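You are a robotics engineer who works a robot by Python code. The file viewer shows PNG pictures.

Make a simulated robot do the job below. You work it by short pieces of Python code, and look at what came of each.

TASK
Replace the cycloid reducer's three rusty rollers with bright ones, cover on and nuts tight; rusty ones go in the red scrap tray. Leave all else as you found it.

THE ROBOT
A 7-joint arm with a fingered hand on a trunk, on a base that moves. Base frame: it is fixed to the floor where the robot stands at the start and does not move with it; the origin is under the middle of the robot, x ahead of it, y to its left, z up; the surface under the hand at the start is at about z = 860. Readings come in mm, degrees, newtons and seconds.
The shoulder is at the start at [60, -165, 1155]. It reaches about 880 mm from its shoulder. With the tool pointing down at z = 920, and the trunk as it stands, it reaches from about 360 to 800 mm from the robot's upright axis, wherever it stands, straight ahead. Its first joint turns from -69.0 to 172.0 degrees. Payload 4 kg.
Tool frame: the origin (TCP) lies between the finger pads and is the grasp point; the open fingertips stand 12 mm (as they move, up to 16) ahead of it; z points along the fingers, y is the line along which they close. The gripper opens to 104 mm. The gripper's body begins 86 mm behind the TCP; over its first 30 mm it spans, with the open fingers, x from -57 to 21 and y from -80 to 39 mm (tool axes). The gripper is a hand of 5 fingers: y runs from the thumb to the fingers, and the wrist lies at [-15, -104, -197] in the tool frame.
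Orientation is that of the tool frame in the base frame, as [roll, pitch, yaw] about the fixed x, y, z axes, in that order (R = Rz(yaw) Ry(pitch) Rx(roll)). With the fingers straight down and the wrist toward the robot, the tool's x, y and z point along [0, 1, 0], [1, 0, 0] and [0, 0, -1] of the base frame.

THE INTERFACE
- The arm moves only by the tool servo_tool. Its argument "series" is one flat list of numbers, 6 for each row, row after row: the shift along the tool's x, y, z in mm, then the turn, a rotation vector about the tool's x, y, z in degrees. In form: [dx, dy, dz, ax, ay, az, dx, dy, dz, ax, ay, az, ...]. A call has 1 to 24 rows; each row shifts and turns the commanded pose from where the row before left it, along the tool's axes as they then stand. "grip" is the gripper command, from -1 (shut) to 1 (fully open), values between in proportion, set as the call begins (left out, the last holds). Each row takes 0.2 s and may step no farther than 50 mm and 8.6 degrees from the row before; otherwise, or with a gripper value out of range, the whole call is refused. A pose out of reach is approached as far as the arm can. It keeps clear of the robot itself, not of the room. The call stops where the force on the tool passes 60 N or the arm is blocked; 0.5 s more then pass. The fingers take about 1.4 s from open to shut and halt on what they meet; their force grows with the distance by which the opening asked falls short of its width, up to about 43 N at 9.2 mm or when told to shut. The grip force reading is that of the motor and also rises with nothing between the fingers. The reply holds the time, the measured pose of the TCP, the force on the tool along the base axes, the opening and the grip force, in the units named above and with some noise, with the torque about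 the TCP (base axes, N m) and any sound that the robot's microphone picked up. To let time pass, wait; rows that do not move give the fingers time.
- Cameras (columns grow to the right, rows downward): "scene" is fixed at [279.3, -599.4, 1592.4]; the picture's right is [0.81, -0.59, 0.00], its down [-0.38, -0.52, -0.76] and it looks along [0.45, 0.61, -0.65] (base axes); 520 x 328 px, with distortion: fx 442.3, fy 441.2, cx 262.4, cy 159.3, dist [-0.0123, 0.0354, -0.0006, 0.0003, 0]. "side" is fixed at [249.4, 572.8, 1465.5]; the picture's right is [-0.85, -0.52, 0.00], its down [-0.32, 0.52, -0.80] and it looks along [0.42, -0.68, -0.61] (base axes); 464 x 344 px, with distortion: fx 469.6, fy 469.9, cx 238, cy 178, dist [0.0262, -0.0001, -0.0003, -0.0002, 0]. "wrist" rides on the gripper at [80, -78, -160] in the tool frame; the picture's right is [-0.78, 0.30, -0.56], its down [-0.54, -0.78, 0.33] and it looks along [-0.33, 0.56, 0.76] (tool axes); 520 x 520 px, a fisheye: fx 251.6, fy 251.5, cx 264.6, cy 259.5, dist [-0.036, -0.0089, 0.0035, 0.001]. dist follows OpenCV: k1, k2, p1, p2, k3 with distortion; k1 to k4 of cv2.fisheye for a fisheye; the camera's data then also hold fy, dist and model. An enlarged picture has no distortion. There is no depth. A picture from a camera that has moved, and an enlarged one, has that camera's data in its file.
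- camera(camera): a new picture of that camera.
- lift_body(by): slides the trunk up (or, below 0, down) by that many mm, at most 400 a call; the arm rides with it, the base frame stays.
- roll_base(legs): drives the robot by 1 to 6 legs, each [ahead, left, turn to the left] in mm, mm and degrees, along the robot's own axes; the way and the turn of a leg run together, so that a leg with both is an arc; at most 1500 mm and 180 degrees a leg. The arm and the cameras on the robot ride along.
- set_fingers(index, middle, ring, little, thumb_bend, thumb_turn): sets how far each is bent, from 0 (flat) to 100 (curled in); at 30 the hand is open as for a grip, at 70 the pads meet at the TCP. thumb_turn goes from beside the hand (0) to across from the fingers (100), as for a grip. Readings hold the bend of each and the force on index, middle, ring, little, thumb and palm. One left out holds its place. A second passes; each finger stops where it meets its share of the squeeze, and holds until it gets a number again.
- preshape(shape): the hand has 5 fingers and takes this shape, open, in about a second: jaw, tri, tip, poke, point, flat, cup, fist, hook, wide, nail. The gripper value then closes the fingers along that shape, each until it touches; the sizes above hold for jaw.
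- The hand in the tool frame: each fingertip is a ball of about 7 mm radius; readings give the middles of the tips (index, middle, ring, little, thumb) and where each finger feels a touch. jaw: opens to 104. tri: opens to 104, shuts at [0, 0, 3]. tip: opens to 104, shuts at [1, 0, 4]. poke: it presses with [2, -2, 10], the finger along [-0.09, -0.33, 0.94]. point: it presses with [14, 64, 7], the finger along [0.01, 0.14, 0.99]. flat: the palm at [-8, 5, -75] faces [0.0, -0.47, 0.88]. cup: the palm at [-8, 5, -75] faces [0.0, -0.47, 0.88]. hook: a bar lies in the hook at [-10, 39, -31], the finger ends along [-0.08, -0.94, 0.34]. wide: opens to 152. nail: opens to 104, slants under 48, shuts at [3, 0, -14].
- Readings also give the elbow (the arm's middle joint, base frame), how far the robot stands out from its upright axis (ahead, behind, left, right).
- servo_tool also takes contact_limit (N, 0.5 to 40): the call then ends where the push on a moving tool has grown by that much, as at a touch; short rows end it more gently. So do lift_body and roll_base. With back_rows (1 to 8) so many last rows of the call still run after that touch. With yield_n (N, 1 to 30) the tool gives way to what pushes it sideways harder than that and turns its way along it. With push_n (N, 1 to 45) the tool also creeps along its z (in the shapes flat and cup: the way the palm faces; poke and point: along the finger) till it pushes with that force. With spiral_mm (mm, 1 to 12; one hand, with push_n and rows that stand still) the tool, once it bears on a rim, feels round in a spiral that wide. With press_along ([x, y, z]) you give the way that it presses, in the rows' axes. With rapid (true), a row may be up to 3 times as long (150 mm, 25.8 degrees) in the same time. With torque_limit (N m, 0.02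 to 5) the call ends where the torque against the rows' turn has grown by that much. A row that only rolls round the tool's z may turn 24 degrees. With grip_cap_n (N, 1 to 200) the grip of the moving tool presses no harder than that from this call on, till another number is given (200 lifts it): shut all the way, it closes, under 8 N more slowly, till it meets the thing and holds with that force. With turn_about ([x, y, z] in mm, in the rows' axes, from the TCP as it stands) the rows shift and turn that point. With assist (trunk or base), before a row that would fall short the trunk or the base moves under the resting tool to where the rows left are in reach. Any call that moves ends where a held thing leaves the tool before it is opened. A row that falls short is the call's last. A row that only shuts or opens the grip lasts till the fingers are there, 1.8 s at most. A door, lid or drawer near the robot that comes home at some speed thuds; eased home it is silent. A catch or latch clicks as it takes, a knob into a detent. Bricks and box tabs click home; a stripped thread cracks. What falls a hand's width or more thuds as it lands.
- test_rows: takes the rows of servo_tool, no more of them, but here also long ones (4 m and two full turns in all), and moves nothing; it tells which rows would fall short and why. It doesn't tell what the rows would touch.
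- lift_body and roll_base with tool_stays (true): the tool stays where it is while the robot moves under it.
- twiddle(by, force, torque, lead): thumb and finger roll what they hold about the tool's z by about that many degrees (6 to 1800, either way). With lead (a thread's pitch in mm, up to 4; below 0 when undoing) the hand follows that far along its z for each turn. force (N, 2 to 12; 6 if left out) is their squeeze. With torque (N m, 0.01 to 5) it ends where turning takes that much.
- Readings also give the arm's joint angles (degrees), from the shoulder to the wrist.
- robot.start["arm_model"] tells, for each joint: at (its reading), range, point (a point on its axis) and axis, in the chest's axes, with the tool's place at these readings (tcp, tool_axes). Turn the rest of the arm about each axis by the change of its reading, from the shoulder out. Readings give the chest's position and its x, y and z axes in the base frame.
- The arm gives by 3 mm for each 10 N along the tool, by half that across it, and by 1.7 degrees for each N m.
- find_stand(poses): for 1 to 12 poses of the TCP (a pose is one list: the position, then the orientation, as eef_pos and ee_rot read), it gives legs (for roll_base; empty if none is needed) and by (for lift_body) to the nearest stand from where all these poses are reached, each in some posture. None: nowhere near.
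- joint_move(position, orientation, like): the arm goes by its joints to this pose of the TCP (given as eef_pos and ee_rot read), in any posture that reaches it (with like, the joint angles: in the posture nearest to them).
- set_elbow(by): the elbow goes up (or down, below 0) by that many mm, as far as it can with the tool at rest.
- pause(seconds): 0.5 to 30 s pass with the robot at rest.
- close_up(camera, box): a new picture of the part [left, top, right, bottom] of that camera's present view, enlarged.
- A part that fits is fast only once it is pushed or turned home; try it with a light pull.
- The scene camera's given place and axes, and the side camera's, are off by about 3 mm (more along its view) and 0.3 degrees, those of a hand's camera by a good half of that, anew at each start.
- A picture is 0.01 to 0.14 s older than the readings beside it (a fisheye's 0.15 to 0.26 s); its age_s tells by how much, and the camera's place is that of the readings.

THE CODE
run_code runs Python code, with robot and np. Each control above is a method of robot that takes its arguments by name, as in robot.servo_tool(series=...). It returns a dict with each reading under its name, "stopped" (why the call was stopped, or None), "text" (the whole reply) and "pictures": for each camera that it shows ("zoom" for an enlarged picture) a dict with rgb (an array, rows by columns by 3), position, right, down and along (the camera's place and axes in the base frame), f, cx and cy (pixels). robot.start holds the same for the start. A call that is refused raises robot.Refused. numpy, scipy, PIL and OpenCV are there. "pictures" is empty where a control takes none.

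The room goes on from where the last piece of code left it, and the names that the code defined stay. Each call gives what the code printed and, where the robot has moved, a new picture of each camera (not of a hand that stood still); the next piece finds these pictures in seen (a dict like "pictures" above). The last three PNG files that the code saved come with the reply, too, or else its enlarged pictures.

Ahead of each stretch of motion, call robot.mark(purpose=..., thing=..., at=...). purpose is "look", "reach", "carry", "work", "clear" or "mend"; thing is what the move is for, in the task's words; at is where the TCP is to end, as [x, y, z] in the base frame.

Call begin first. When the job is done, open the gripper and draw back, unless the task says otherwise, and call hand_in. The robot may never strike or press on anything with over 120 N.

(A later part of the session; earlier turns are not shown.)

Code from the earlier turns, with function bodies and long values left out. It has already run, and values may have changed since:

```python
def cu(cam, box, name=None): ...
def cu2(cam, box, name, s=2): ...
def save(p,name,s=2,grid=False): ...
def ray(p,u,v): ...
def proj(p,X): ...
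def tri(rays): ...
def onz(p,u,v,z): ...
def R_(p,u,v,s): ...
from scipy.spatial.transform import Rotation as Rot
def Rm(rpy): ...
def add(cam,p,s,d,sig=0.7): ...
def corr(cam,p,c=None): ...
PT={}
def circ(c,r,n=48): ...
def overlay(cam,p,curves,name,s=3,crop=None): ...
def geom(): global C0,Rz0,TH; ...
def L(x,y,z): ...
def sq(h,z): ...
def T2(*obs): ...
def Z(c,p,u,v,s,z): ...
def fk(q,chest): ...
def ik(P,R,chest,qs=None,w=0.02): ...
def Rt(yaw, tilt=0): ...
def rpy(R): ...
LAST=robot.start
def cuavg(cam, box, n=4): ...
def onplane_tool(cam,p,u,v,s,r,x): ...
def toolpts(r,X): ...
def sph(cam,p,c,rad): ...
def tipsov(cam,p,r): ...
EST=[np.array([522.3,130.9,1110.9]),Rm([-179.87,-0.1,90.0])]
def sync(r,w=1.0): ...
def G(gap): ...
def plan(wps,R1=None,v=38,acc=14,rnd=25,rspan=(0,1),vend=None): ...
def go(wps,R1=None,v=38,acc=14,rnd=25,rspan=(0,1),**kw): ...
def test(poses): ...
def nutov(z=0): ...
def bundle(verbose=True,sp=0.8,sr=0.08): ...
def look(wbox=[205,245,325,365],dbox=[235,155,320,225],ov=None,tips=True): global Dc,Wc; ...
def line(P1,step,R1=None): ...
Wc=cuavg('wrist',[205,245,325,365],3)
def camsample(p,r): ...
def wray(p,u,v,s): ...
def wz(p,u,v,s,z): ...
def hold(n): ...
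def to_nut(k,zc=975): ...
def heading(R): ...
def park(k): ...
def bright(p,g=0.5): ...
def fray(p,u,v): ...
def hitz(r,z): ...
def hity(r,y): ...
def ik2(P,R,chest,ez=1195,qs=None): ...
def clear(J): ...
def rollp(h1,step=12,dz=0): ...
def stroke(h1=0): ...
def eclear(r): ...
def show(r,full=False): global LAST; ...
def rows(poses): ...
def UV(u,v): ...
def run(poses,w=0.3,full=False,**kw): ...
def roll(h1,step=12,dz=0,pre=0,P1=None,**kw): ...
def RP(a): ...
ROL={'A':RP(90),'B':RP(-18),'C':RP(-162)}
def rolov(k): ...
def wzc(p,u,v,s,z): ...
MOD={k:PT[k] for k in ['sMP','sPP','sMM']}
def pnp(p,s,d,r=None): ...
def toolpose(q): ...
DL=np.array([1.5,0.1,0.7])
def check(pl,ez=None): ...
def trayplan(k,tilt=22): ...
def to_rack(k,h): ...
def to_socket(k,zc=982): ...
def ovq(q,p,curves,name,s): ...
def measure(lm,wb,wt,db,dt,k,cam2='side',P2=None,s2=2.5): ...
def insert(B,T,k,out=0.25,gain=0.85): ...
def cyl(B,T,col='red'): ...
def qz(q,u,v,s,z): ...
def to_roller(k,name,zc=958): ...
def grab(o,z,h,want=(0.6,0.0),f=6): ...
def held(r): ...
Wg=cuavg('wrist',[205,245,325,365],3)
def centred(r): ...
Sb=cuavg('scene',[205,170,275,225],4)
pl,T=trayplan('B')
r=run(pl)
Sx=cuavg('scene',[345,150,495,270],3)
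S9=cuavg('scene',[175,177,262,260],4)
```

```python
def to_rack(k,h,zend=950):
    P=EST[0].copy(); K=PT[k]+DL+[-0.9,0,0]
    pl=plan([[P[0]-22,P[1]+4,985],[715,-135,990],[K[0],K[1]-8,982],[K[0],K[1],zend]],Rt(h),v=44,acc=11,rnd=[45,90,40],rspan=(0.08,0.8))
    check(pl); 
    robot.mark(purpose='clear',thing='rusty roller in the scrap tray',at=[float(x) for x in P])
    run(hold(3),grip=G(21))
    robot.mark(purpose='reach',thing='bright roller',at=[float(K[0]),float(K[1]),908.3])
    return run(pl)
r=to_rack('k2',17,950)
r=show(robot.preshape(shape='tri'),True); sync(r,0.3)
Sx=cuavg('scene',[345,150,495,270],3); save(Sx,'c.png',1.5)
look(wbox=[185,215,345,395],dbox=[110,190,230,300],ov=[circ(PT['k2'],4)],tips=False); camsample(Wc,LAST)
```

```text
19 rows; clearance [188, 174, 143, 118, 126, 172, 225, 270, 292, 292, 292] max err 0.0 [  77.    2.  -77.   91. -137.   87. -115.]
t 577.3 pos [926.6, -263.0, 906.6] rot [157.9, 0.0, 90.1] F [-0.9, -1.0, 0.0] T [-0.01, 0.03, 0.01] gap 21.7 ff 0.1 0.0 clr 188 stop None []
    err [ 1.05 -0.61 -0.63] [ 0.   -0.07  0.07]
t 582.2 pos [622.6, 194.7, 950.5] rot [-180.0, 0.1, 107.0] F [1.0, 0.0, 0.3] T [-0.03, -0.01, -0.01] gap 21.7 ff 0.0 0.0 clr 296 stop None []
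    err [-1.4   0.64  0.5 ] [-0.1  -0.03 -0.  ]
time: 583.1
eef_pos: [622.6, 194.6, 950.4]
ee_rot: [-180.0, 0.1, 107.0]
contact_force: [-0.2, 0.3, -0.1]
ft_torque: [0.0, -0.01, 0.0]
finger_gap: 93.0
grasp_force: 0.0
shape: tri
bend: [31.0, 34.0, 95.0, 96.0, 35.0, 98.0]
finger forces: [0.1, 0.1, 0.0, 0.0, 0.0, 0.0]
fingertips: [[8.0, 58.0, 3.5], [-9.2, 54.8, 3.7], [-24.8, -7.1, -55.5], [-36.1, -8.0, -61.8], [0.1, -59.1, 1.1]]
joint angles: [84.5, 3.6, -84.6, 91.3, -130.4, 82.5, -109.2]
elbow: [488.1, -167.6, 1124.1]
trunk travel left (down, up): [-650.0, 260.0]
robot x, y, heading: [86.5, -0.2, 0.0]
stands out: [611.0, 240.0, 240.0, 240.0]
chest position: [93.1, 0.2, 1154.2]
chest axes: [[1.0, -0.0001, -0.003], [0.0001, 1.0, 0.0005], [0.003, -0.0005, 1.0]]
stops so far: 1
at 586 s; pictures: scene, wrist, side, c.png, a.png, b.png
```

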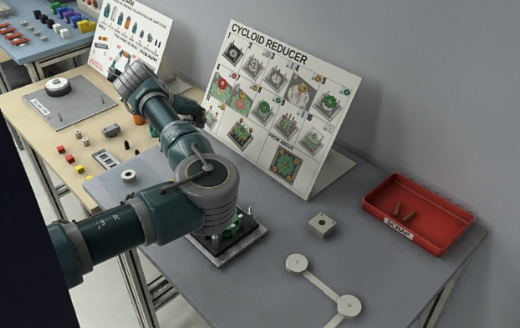

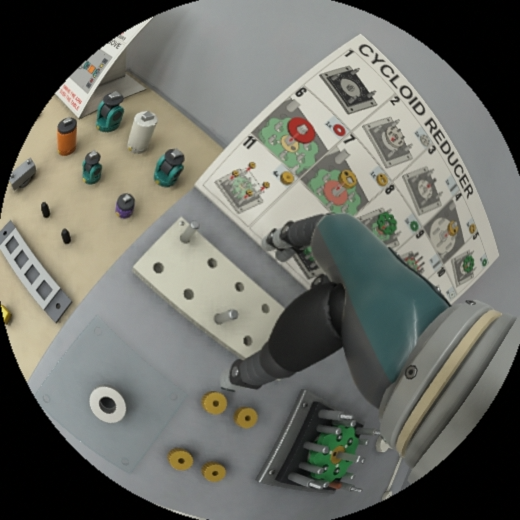

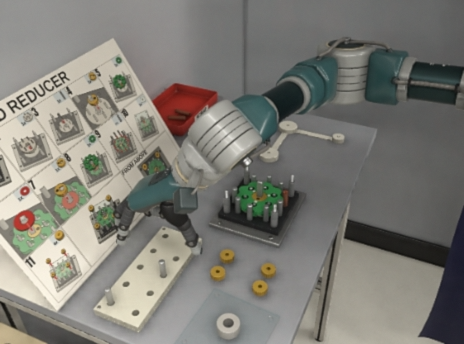

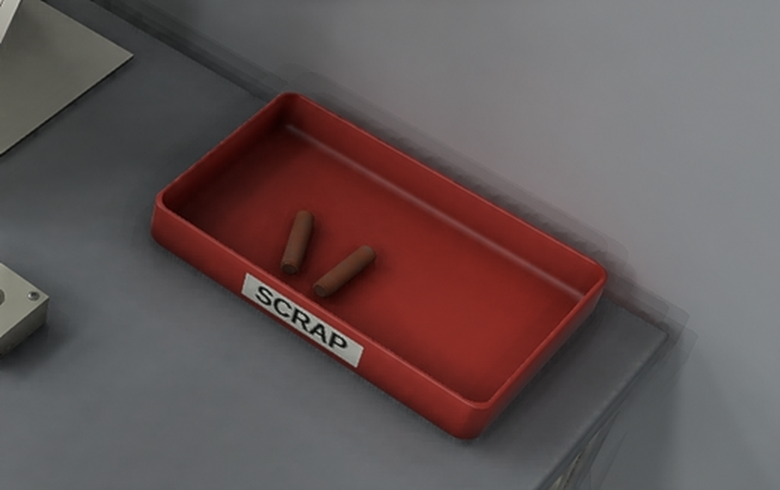

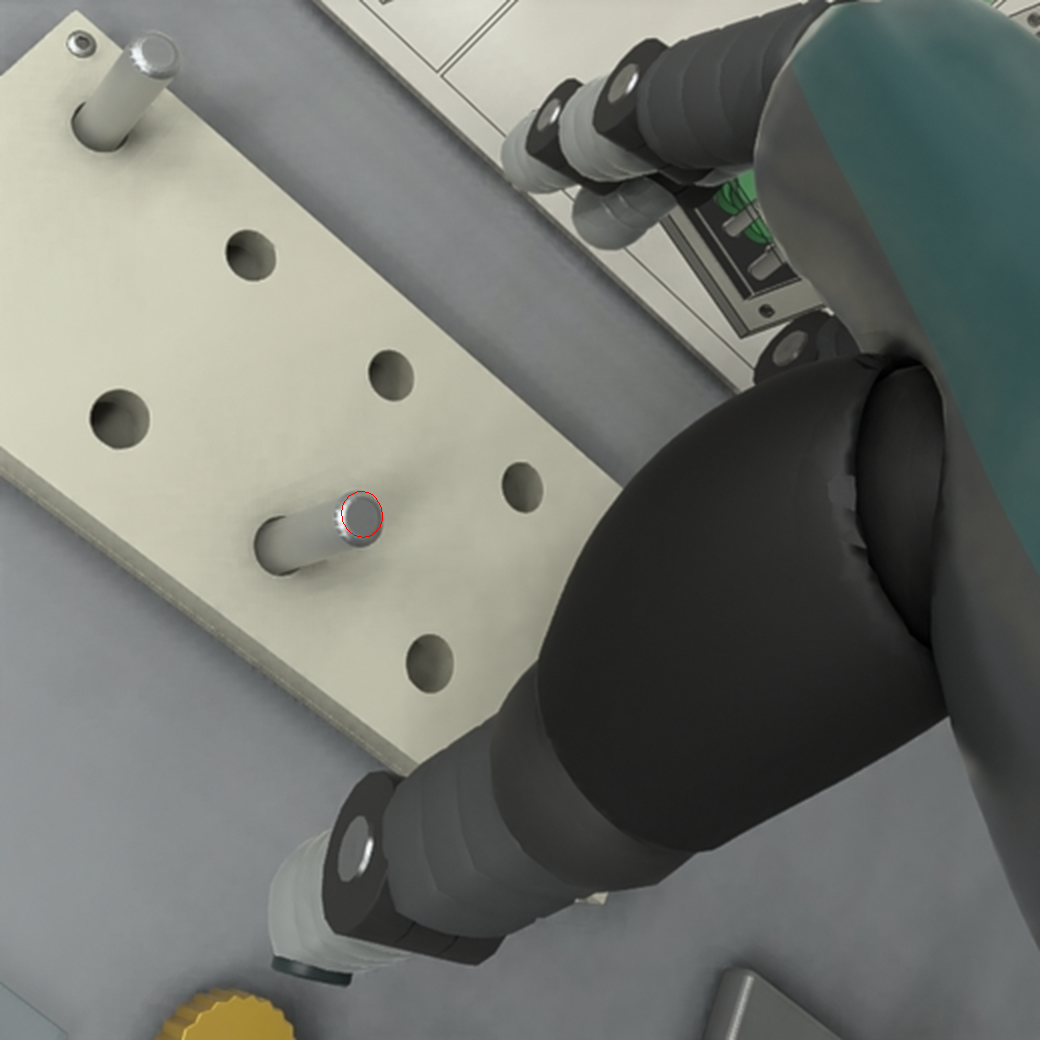

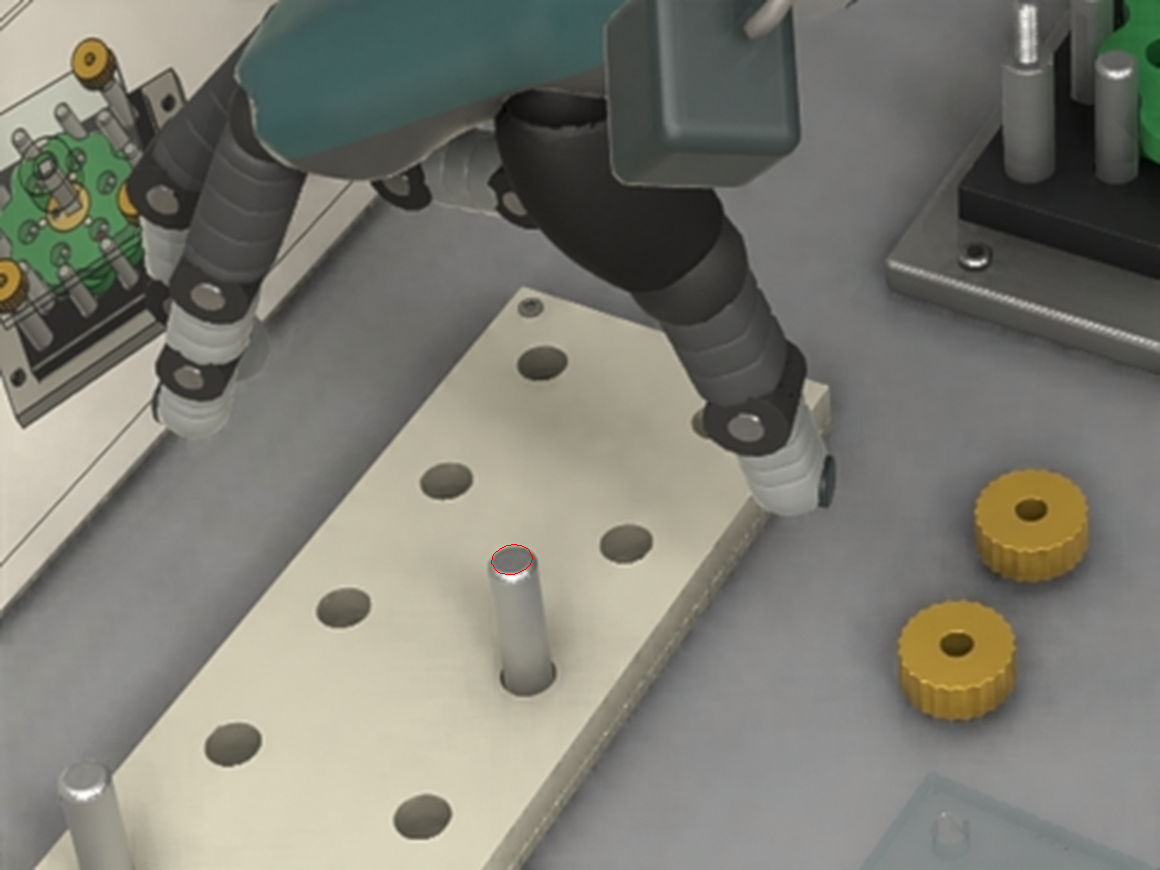

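```python
o=wzc(Wc,363,515,2,41.5); print(o,EST[0])
K=PT['k2']+DL; R=Rt(17); T1=EST[0]+R@[o[0]-0.0,o[1]-1.8,0]; print(T1,K-R@[0,1.8,0])
T1=0.6*T1+0.4*(K+[-0.9,0,0]-R@[0,1.8,0]); T1[2]=907.5
r=go([T1],R,v=8,acc=4,grip=G(22),contact_limit=4)
print(r['fingertips'])
look(dbox=[125,225,200,290],ov=[circ(PT['k2'],4)],tips=False); camsample(Wc,LAST)
```

```text
[-0.22  1.43 41.5 ] [623.29 194.35 950.23]
[623.   194.04 950.23] [623.18 193.53 909.04]
t 590.0 pos [623.0, 194.0, 909.1] rot [-180.0, 0.1, 107.0] F [0.2, 0.5, -0.7] T [0.04, 0.0, -0.01] gap 21.2 ff 0.0 0.1 clr 294 stop None []
    err [0.29 0.17 1.6 ] [-0.1  -0.03  0.  ]
[[8.6, 18.5, 3.6], [-7.5, 18.3, 3.8], [-24.7, -6.6, -55.2], [-37.3, -8.0, -61.2], [-0.1, -18.9, 2.7]]
at 590 s; pictures: scene, wrist, side, a.png, b.png
```

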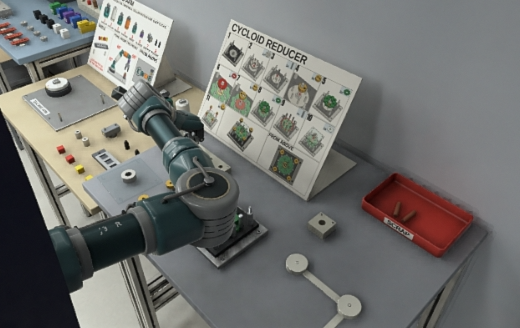

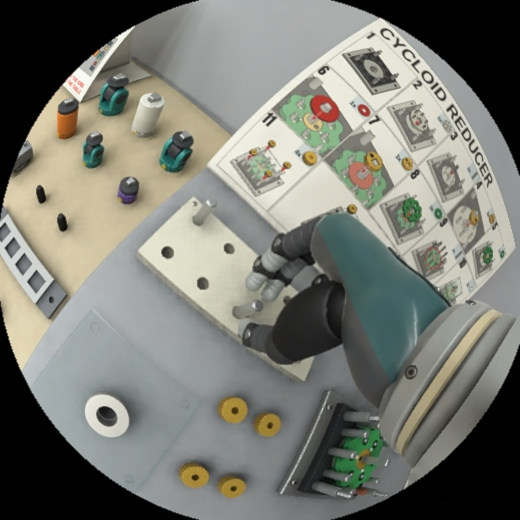

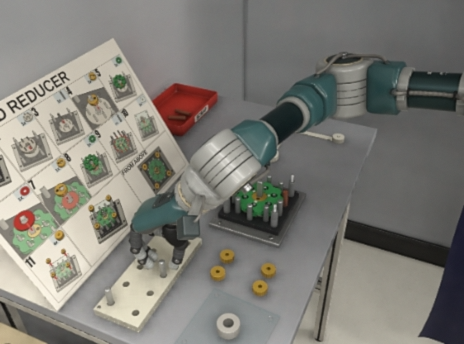

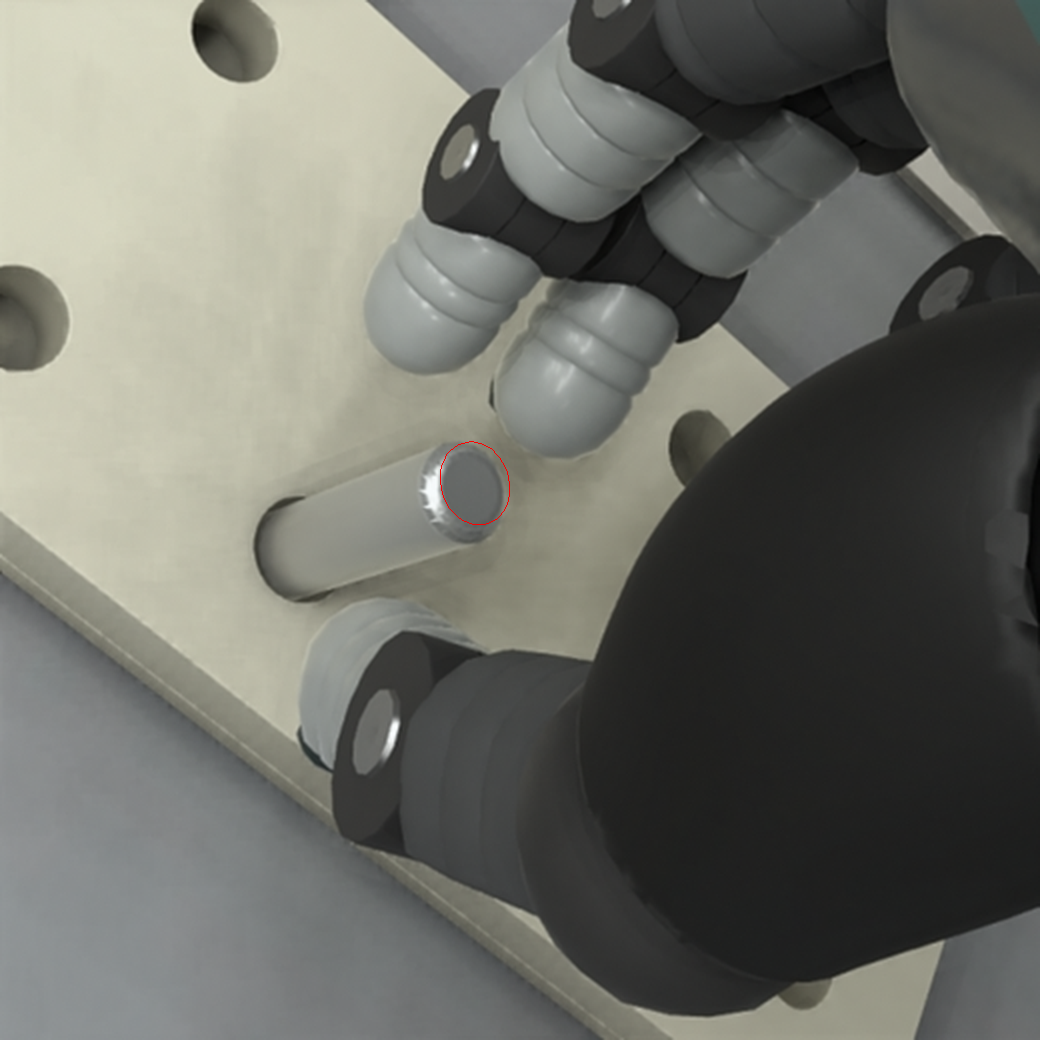

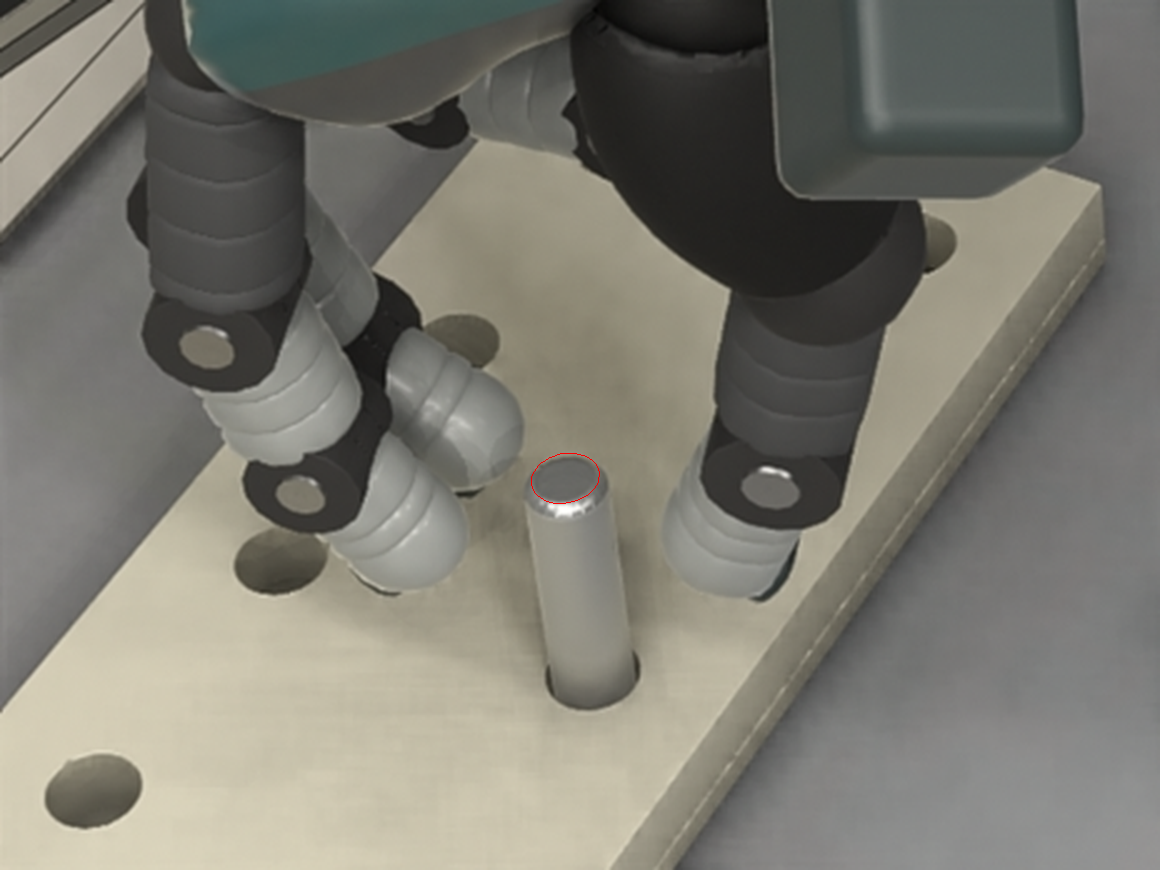

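```python
robot.mark(purpose='reach',thing='bright roller',at=[float(x) for x in EST[0]])
r=run(hold(1),grip=-1,grip_cap_n=8,w=0.15)
print(r['fingertips'],r.get('touch'),r['finger forces'])
Wc=cuavg('wrist',[205,245,325,365],3); save(Wc,'a.png',2)
```

```text
t 591.7 pos [623.0, 194.0, 909.3] rot [-180.0, 0.1, 107.0] F [-0.1, -0.5, 0.0] T [0.0, -0.01, -0.01] gap 1.6 ff 4.0 3.5 clr 294 stop None []
    err [0.2  0.12 1.32] [-0.07 -0.02  0.  ]
[[9.5, 8.4, 4.3], [-8.8, 3.1, 3.0], [-23.7, -7.2, -60.6], [-35.6, -7.3, -66.7], [0.0, -8.4, 1.8]] [[6.0, 6.0, 4.9], [-4.2, 2.5, 1.8], None, None, [-0.4, -1.3, 1.4]] [4.0, 2.8, 0.0, 0.0, 3.5, 0.0]
at 592 s; pictures: scene, wrist, side, a.png
```

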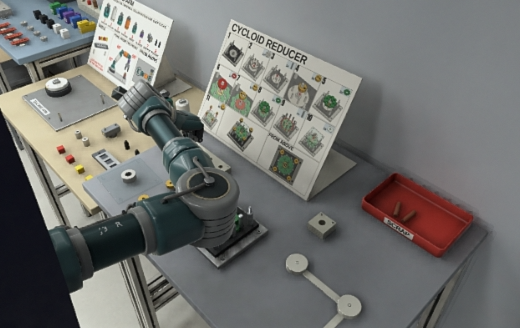

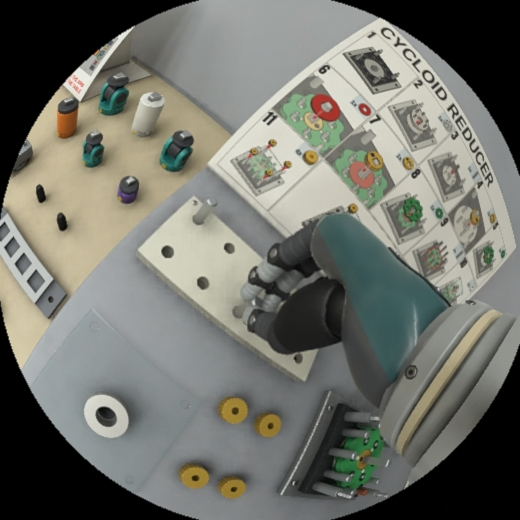

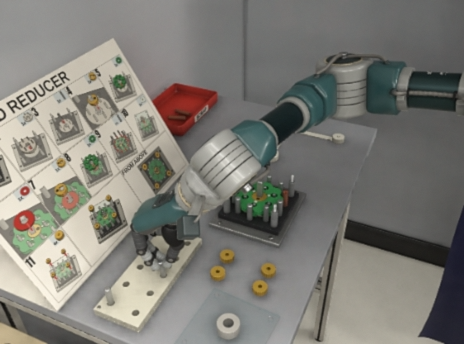

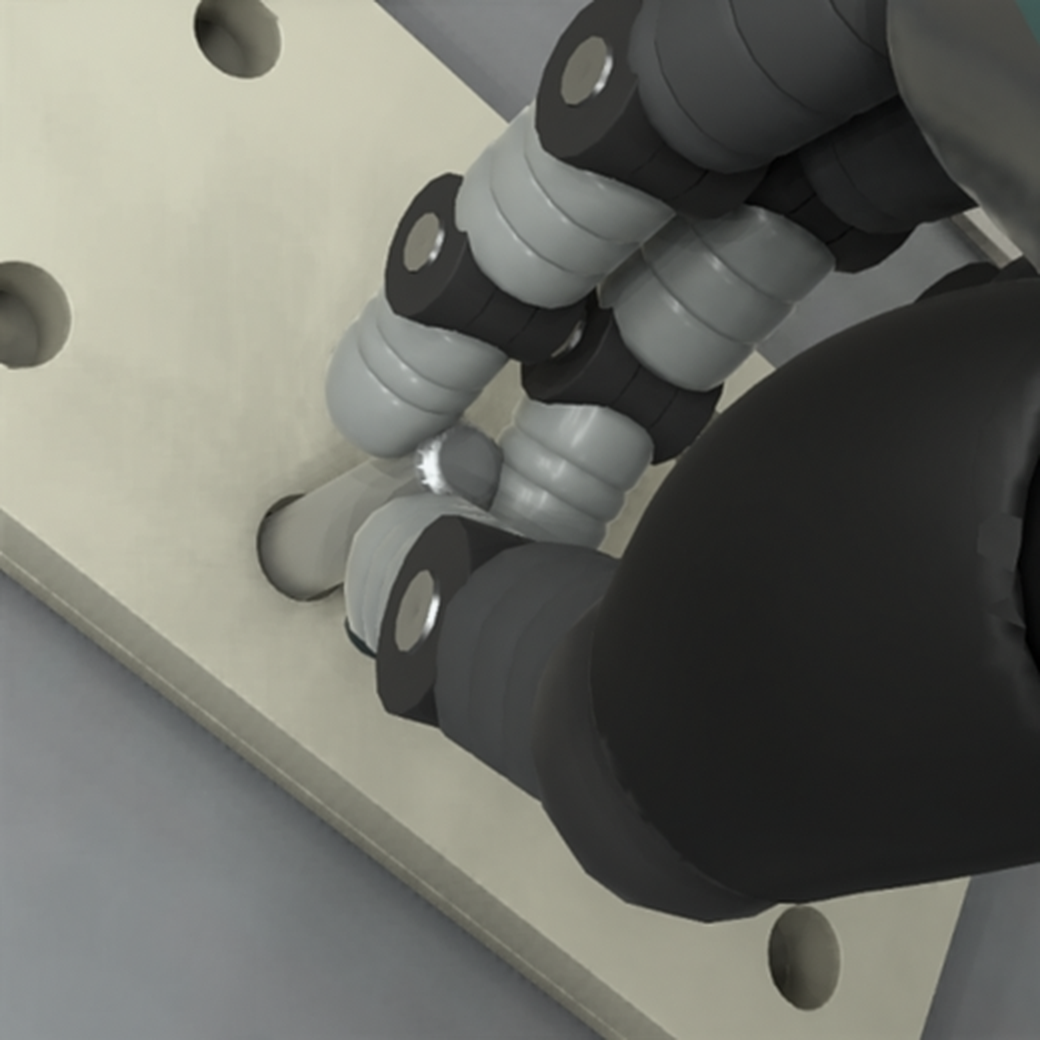

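```python
k='B'; N=ROL[k]+DL; P=EST[0].copy()
robot.mark(purpose='carry',thing='bright roller into the socket',at=[float(N[0]),float(N[1]),914.8])
r=run(line(P+[0,0,16],4),contact_limit=4)
print(r['fingertips'],r.get('touch'),r['finger forces'])
Wc=cuavg('wrist',[205,245,325,365],3); save(Wc,'a.png',2)
Dc=cuavg('side',[125,225,205,305],3); save(Dc,'b.png',2)
```

```text
t 593.0 pos [623.4, 193.6, 924.1] rot [-180.0, 0.1, 107.0] F [-0.6, 0.7, -0.1] T [-0.02, 0.02, 0.0] gap 2.7 ff 3.7 3.5 clr 294 stop None []
    err [ 0.57 -0.3  -0.08] [-0.06 -0.02 -0.  ]
[[9.5, 8.4, 4.3], [-9.0, 3.1, 1.5], [-25.5, -5.0, -65.3], [-37.8, -6.4, -70.2], [0.0, -8.4, 1.8]] [[5.1, 6.3, 5.0], [-3.5, 3.8, 3.1], None, None, [0.3, -2.0, 1.7]] [3.7, 2.8, 0.1, 0.0, 3.5, 0.0]
at 593 s; pictures: scene, wrist, side, a.png, b.png
```

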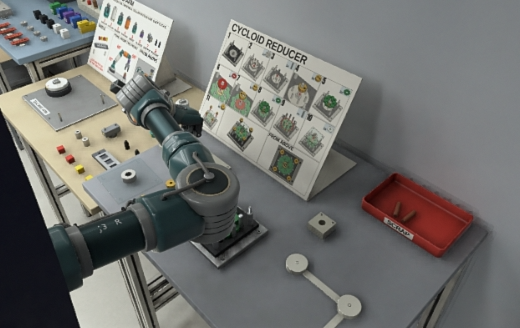

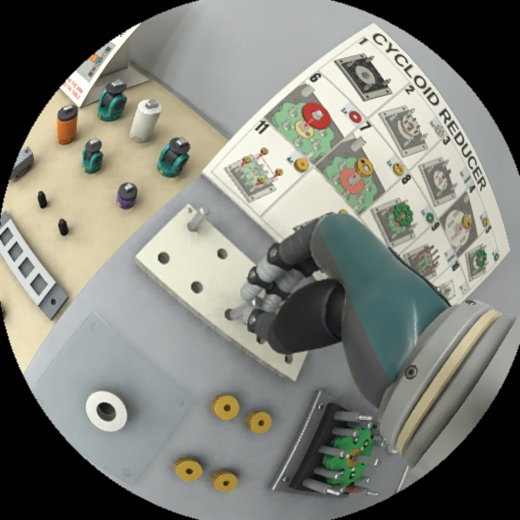

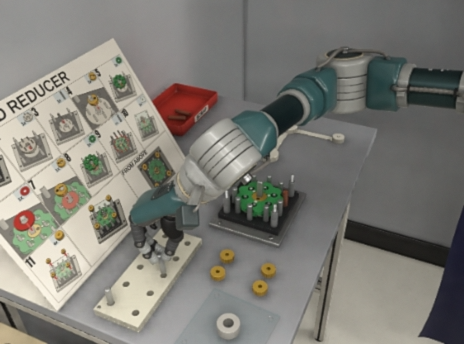

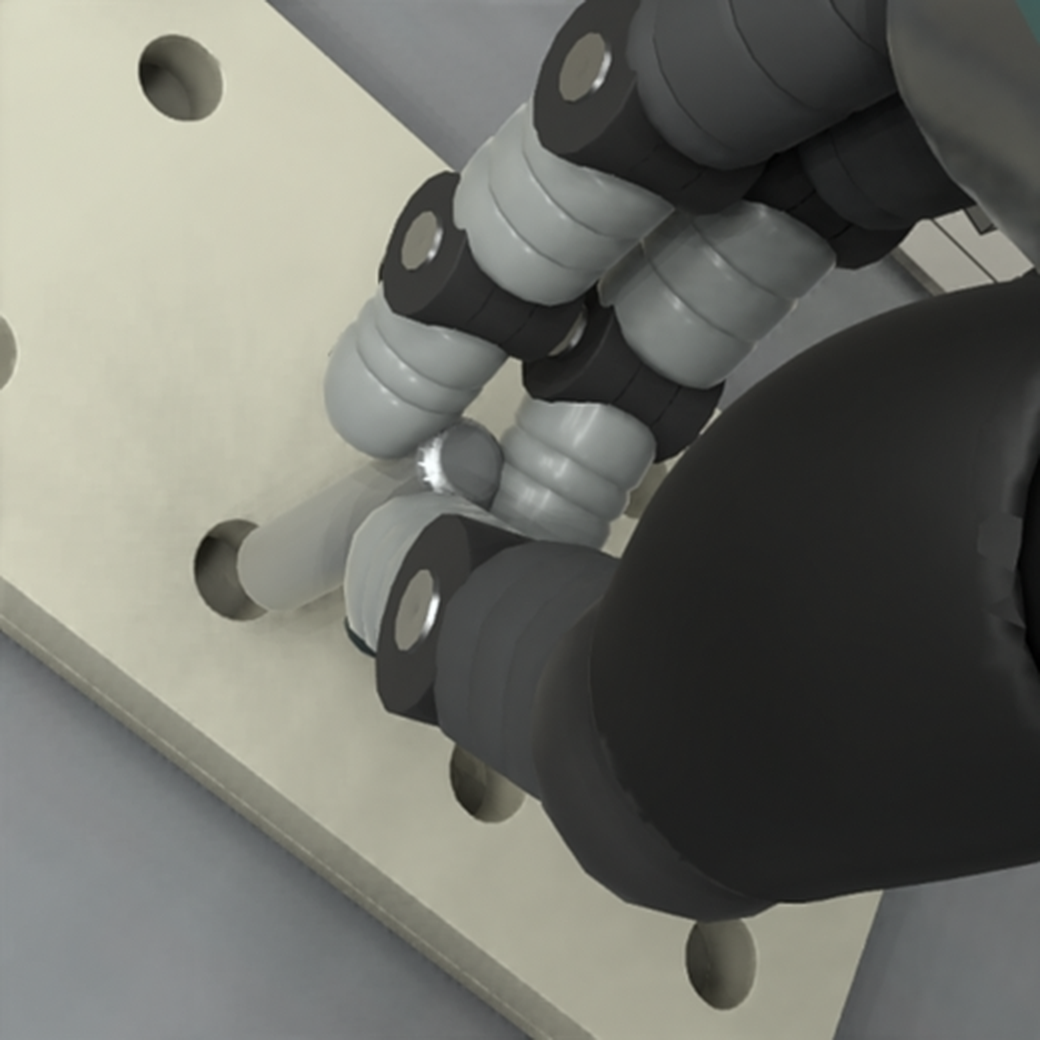

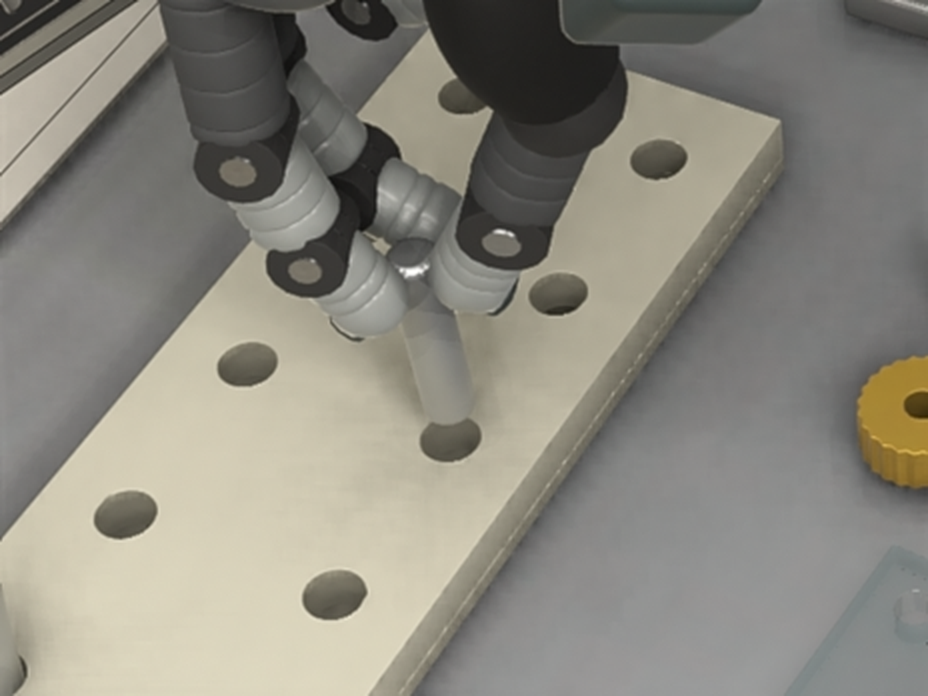

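```python
q=corr('wrist',Wc); q2=corr('side',Dc)
T,e1=tri([R_(q,465,462,2),R_(q2,410,253,2)]); B,e2=tri([R_(q,276,571,2),R_(q2,446,405,2)])
print(T,e1,B,e2,np.linalg.norm(T-B),np.degrees(((T-B)/np.linalg.norm(T-B))[:2]))
print('in tool top',wzc(Wc,465,462,2,-0.5),'bottom',wzc(Wc,276,571,2,43.5))
cv=cyl(B,T)
ovq(q,Wc,cv,'a.png',2); ovq(q2,Dc,cv,'b.png',2)
print(EST[0], EST[1].T@(T+DL-EST[0]), EST[1].T@(B+DL-EST[0]))
```

```text
[624.89 196.1  924.63] [np.float64(0.0781607312106408), np.float64(0.07816073121088687)] [625.01 191.76 879.78] [np.float64(0.4745884374523975), np.float64(0.47458843745244084)] 45.05991864712486 [-0.15  5.53]
in tool top [ 1.84  3.13 -0.5 ] bottom [-1.8  1.2 43.5]
[623.   193.81 924.15] [ 1.3   3.94 -1.18] [-2.85  2.78 43.68]
at 593 s; pictures: a.png, b.png
```

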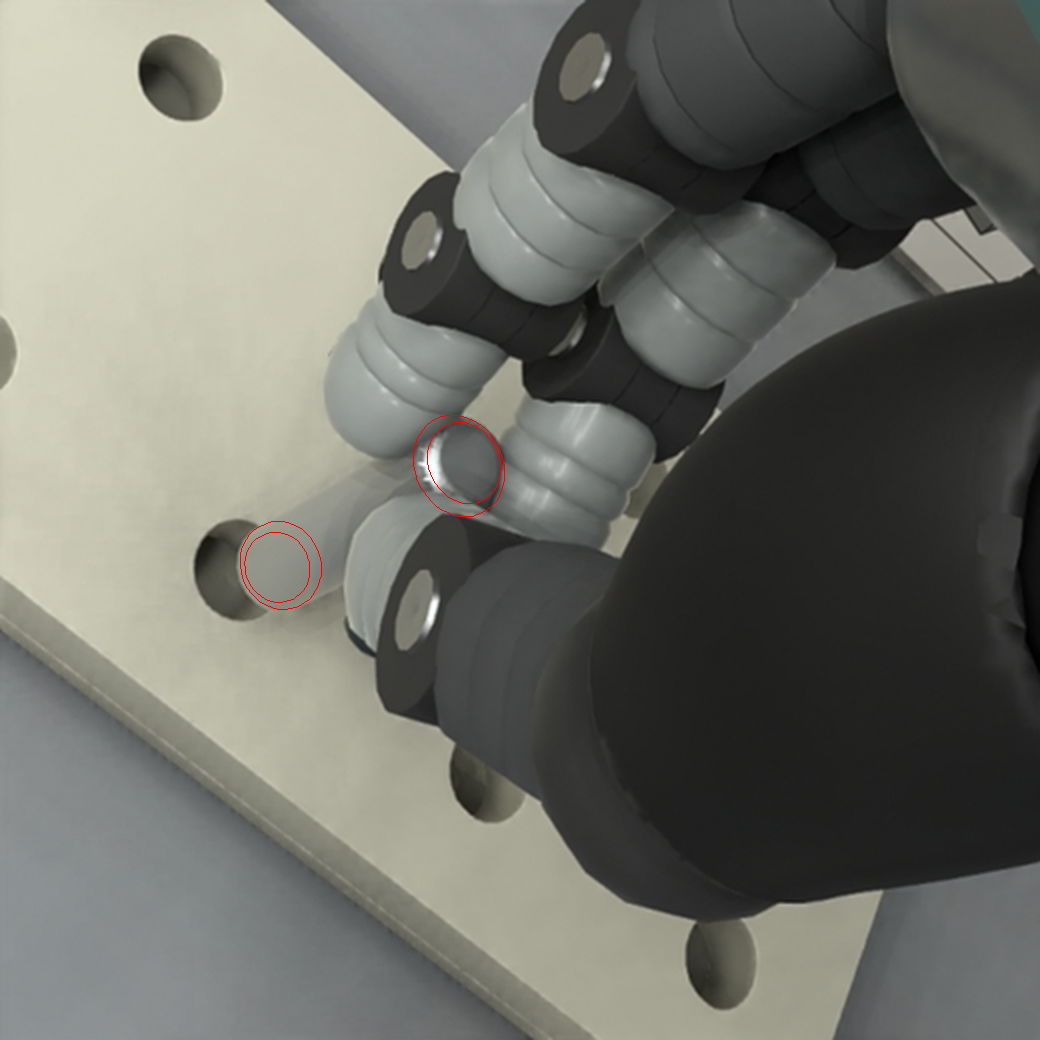

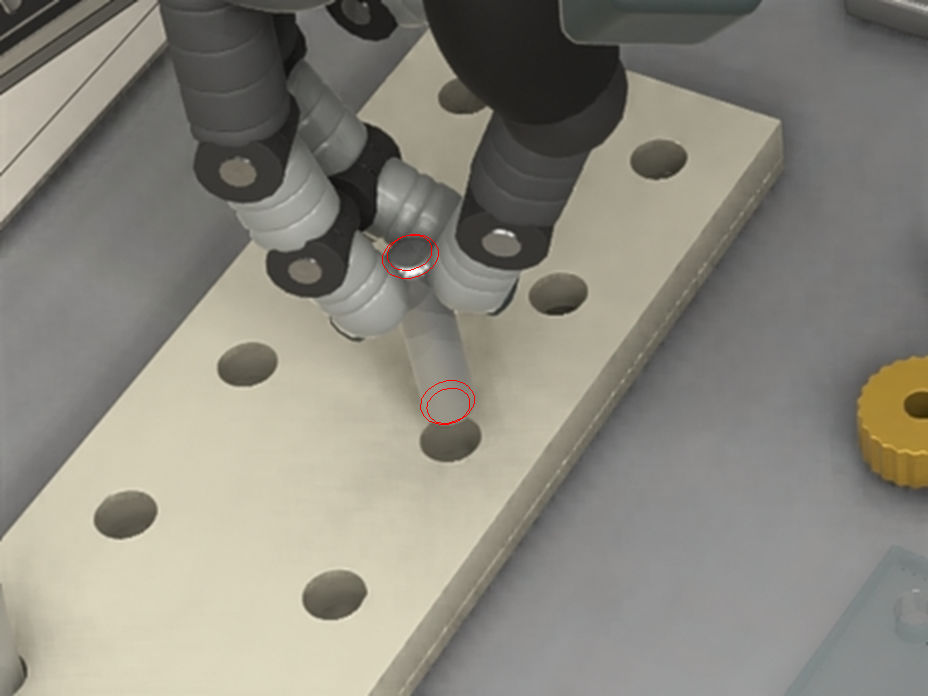

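```python
tT=np.array([1.6,3.3,-0.7]); tB=np.array([-2.2,1.7,43.3])
def plumb(h,tT,tB):
    R=Rt(h); a=R@(tT-tB); a/=np.linalg.norm(a); ax=np.cross(a,[0,0,1]); s=np.linalg.norm(ax)
    return Rot.from_rotvec(ax/s*np.arcsin(s)).as_matrix()@R
R1=plumb(17,tT,tB); rad=(ROL['B']-C0)[:2]/48
Bt=np.r_[ROL['B'][:2]+0.5*rad,906.5]+DL; P1=Bt-R1@tB; P=EST[0].copy(); print(P1)
pl=plan([[P[0],P[1],990],[P1[0],P1[1],990],P1],R1,v=30,acc=8,rnd=[40,18],rspan=(0.1,0.85)); check(pl)
print(np.round([p[0]+p[1]@tB for p in pl]))
```

```text
[621.93 -50.38 950.44]
15 rows; clearance [293, 294, 277, 242, 199, 148, 119, 118, 118] max err 0.0 [  79.   48.  -79.  117. -125.   69. -122.]
[[625. 192. 885.]
 [625. 192. 896.]
 [625. 192. 915.]
 [625. 181. 939.]
 [625. 153. 947.]
 [625. 125. 947.]
 [625.  96. 947.]
 [625.  67. 947.]
 [625.  38. 947.]
 [625.   9. 947.]
 [625. -20. 947.]
 [625. -45. 941.]
 [625. -48. 923.]
 [625. -48. 911.]
 [625. -48. 907.]]
at 593 s; pictures: none, as the robot has not moved
```

```python
r=run(pl); print(r['fingertips'],r.get('touch'),r['finger forces'])
Wc=cuavg('wrist',[165,225,325,385],3); save(Wc,'a.png',2)
Dc=cuavg('side',[205,150,293,222],4); save(Dc,'b.png',2.5)
Sc=cuavg('scene',[205,170,275,225],4); save(Sc,'c.png',2.5)
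```

```text
t 596.4 pos [620.3, -52.1, 951.6] rot [178.1, -5.1, 107.1] F [1.2, 0.6, -0.2] T [0.02, -0.03, -0.02] gap 2.7 ff 3.8 3.4 clr 119 stop None []
    err [-1.63 -1.72  1.16] [0.11 0.22 0.03]
[[9.5, 8.4, 4.3], [-9.0, 3.1, 1.5], [-25.5, -5.0, -65.3], [-37.8, -6.4, -70.2], [0.0, -8.4, 1.8]] [[5.0, 5.9, 4.2], [-3.9, 2.9, 2.2], None, None, [0.3, -2.1, 2.7]] [3.8, 2.9, 0.0, 0.1, 3.4, 0.1]
at 596 s; pictures: scene, wrist, side, a.png, b.png, c.png
```

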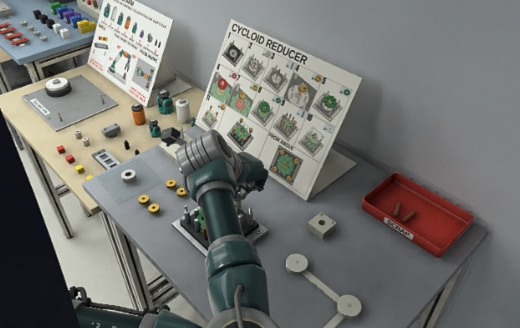

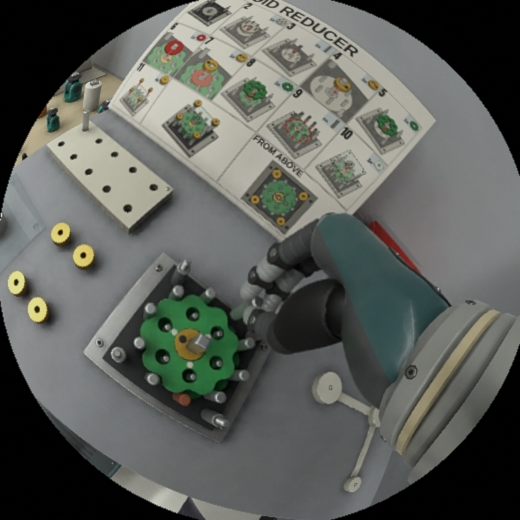

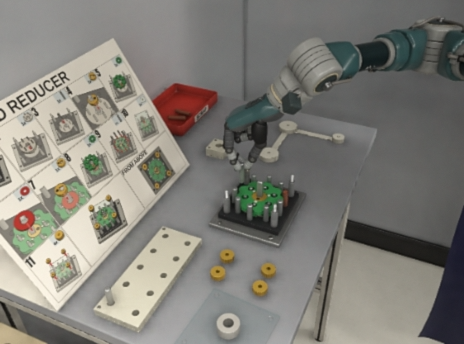

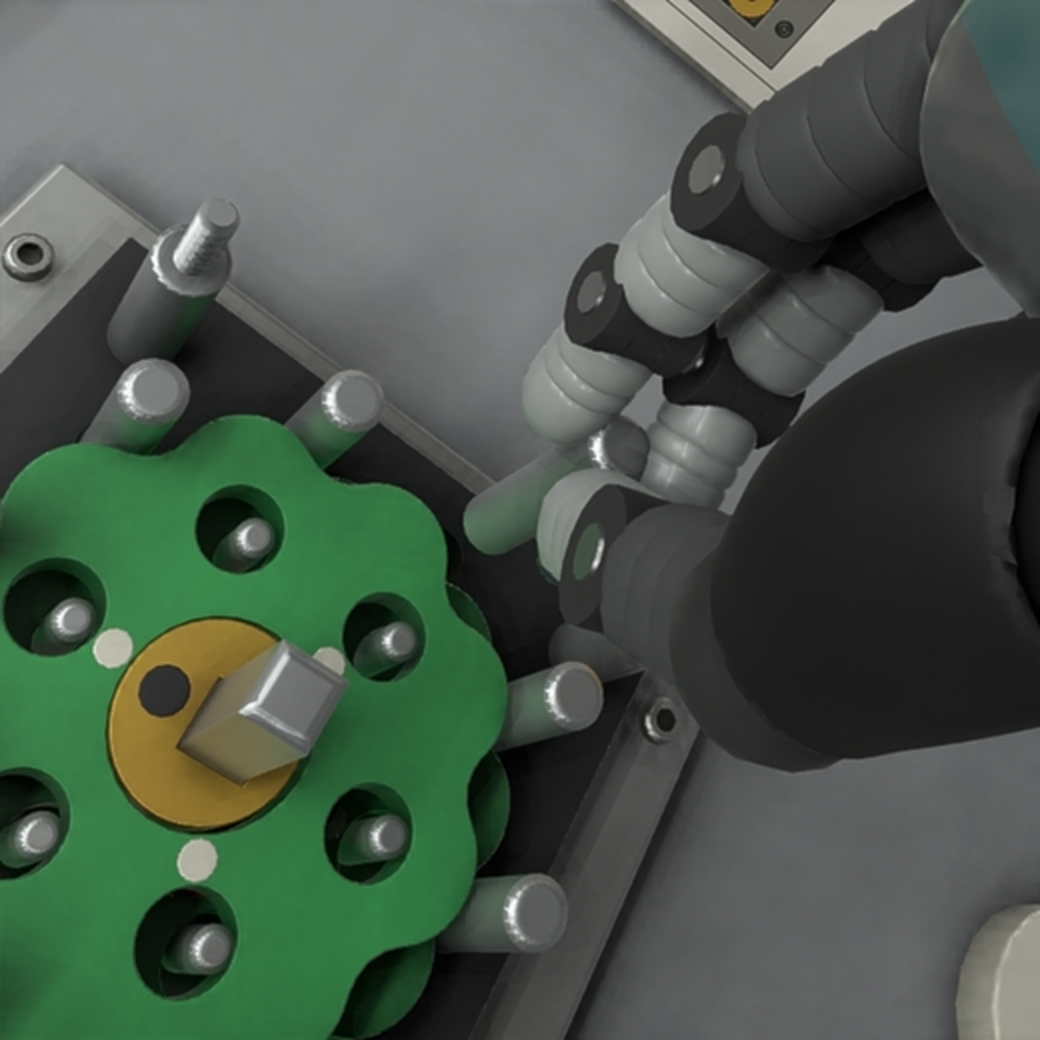

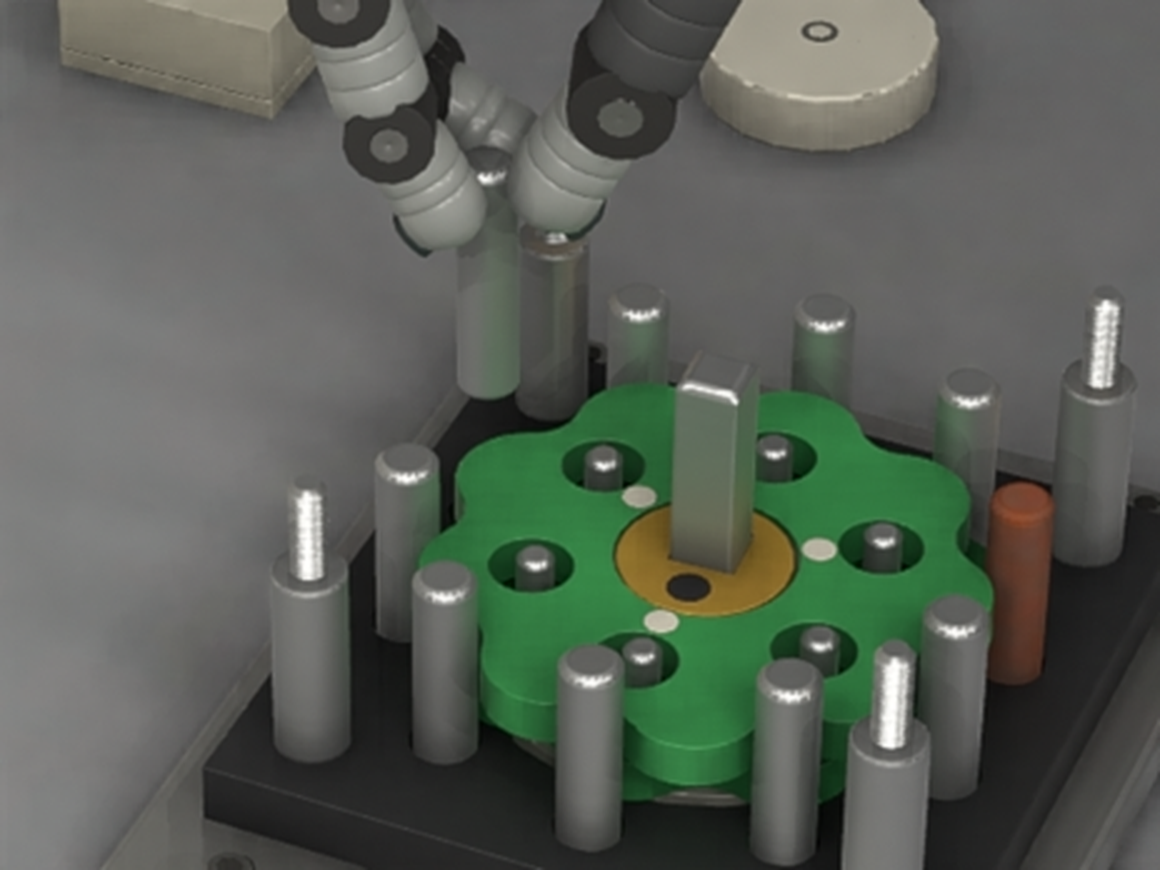

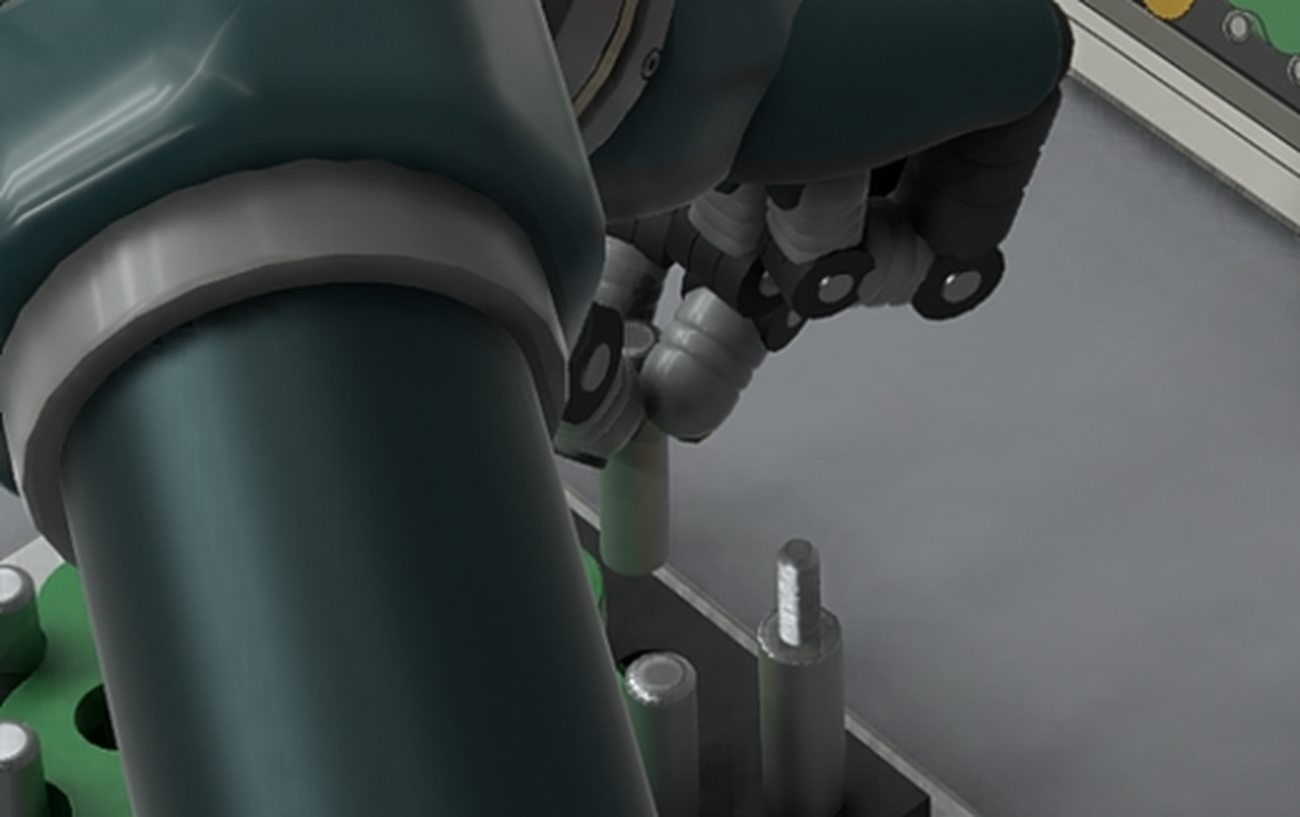

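```python
lm={'sPP':(28,253),'tPP':(220,215),'r54':(155,388),'r18':(355,396),'r-54':(575,694),'r-90':(538,912)}
B,T=measure(lm,(492,523),(618,447),(488,375),(488,161),'B')
qs=corr('scene',Sc); qd=corr('side',Dc)
print('side+scene bottom',tri([R_(qs,634,553,2.5),R_(qd,488,375,2.5)]),'top',tri([R_(qs,636,337,2.5),R_(qd,488,161,2.5)]))
cv=cyl(B,T)+[(circ(np.r_[ROL['B'][:2],z],5),'lime') for z in (880.7,B[2]+1)]+[(circ(MOD[k],4),'yellow') for k in ['r-54','r-90','r18','r54','r90','r-126']]+[(circ(MOD[k],2.2),'yellow') for k in ['tPM','tPP','tMM']]
ovq(qs,Sc,cv,'c.png',2.5); ovq(qd,Dc,cv,'b.png',2.5)
```

```text
pnp [-0.45 -1.31 -0.36 -0.02  0.05  0.08] res [ 0.6  0.1  0.1 -1.9 -0.6  0.4  0.1  0.7  0.5  0.9 -0.6 -0.7]
bottom [621.32 -47.97 909.86] [0.08 0.08] top [621.51 -47.67 952.06] [0.08 0.08] len 42.203240557687145 tilt deg [0.26 0.4 ] 
 off bottom [-1.3   0.01] off top [-1.11  0.3 ] tool [620.22 -51.11 950.13] EST [621.44 -50.9  950.79]
side+scene bottom (array([621.2 , -48.37, 909.31]), [np.float64(0.4931676387364929), np.float64(0.49316763873632347)]) top (array([622.39, -48.73, 951.32]), [np.float64(0.3585822061393277), np.float64(0.35858220613935354)])
at 596 s; pictures: a.png, c.png, b.png
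```

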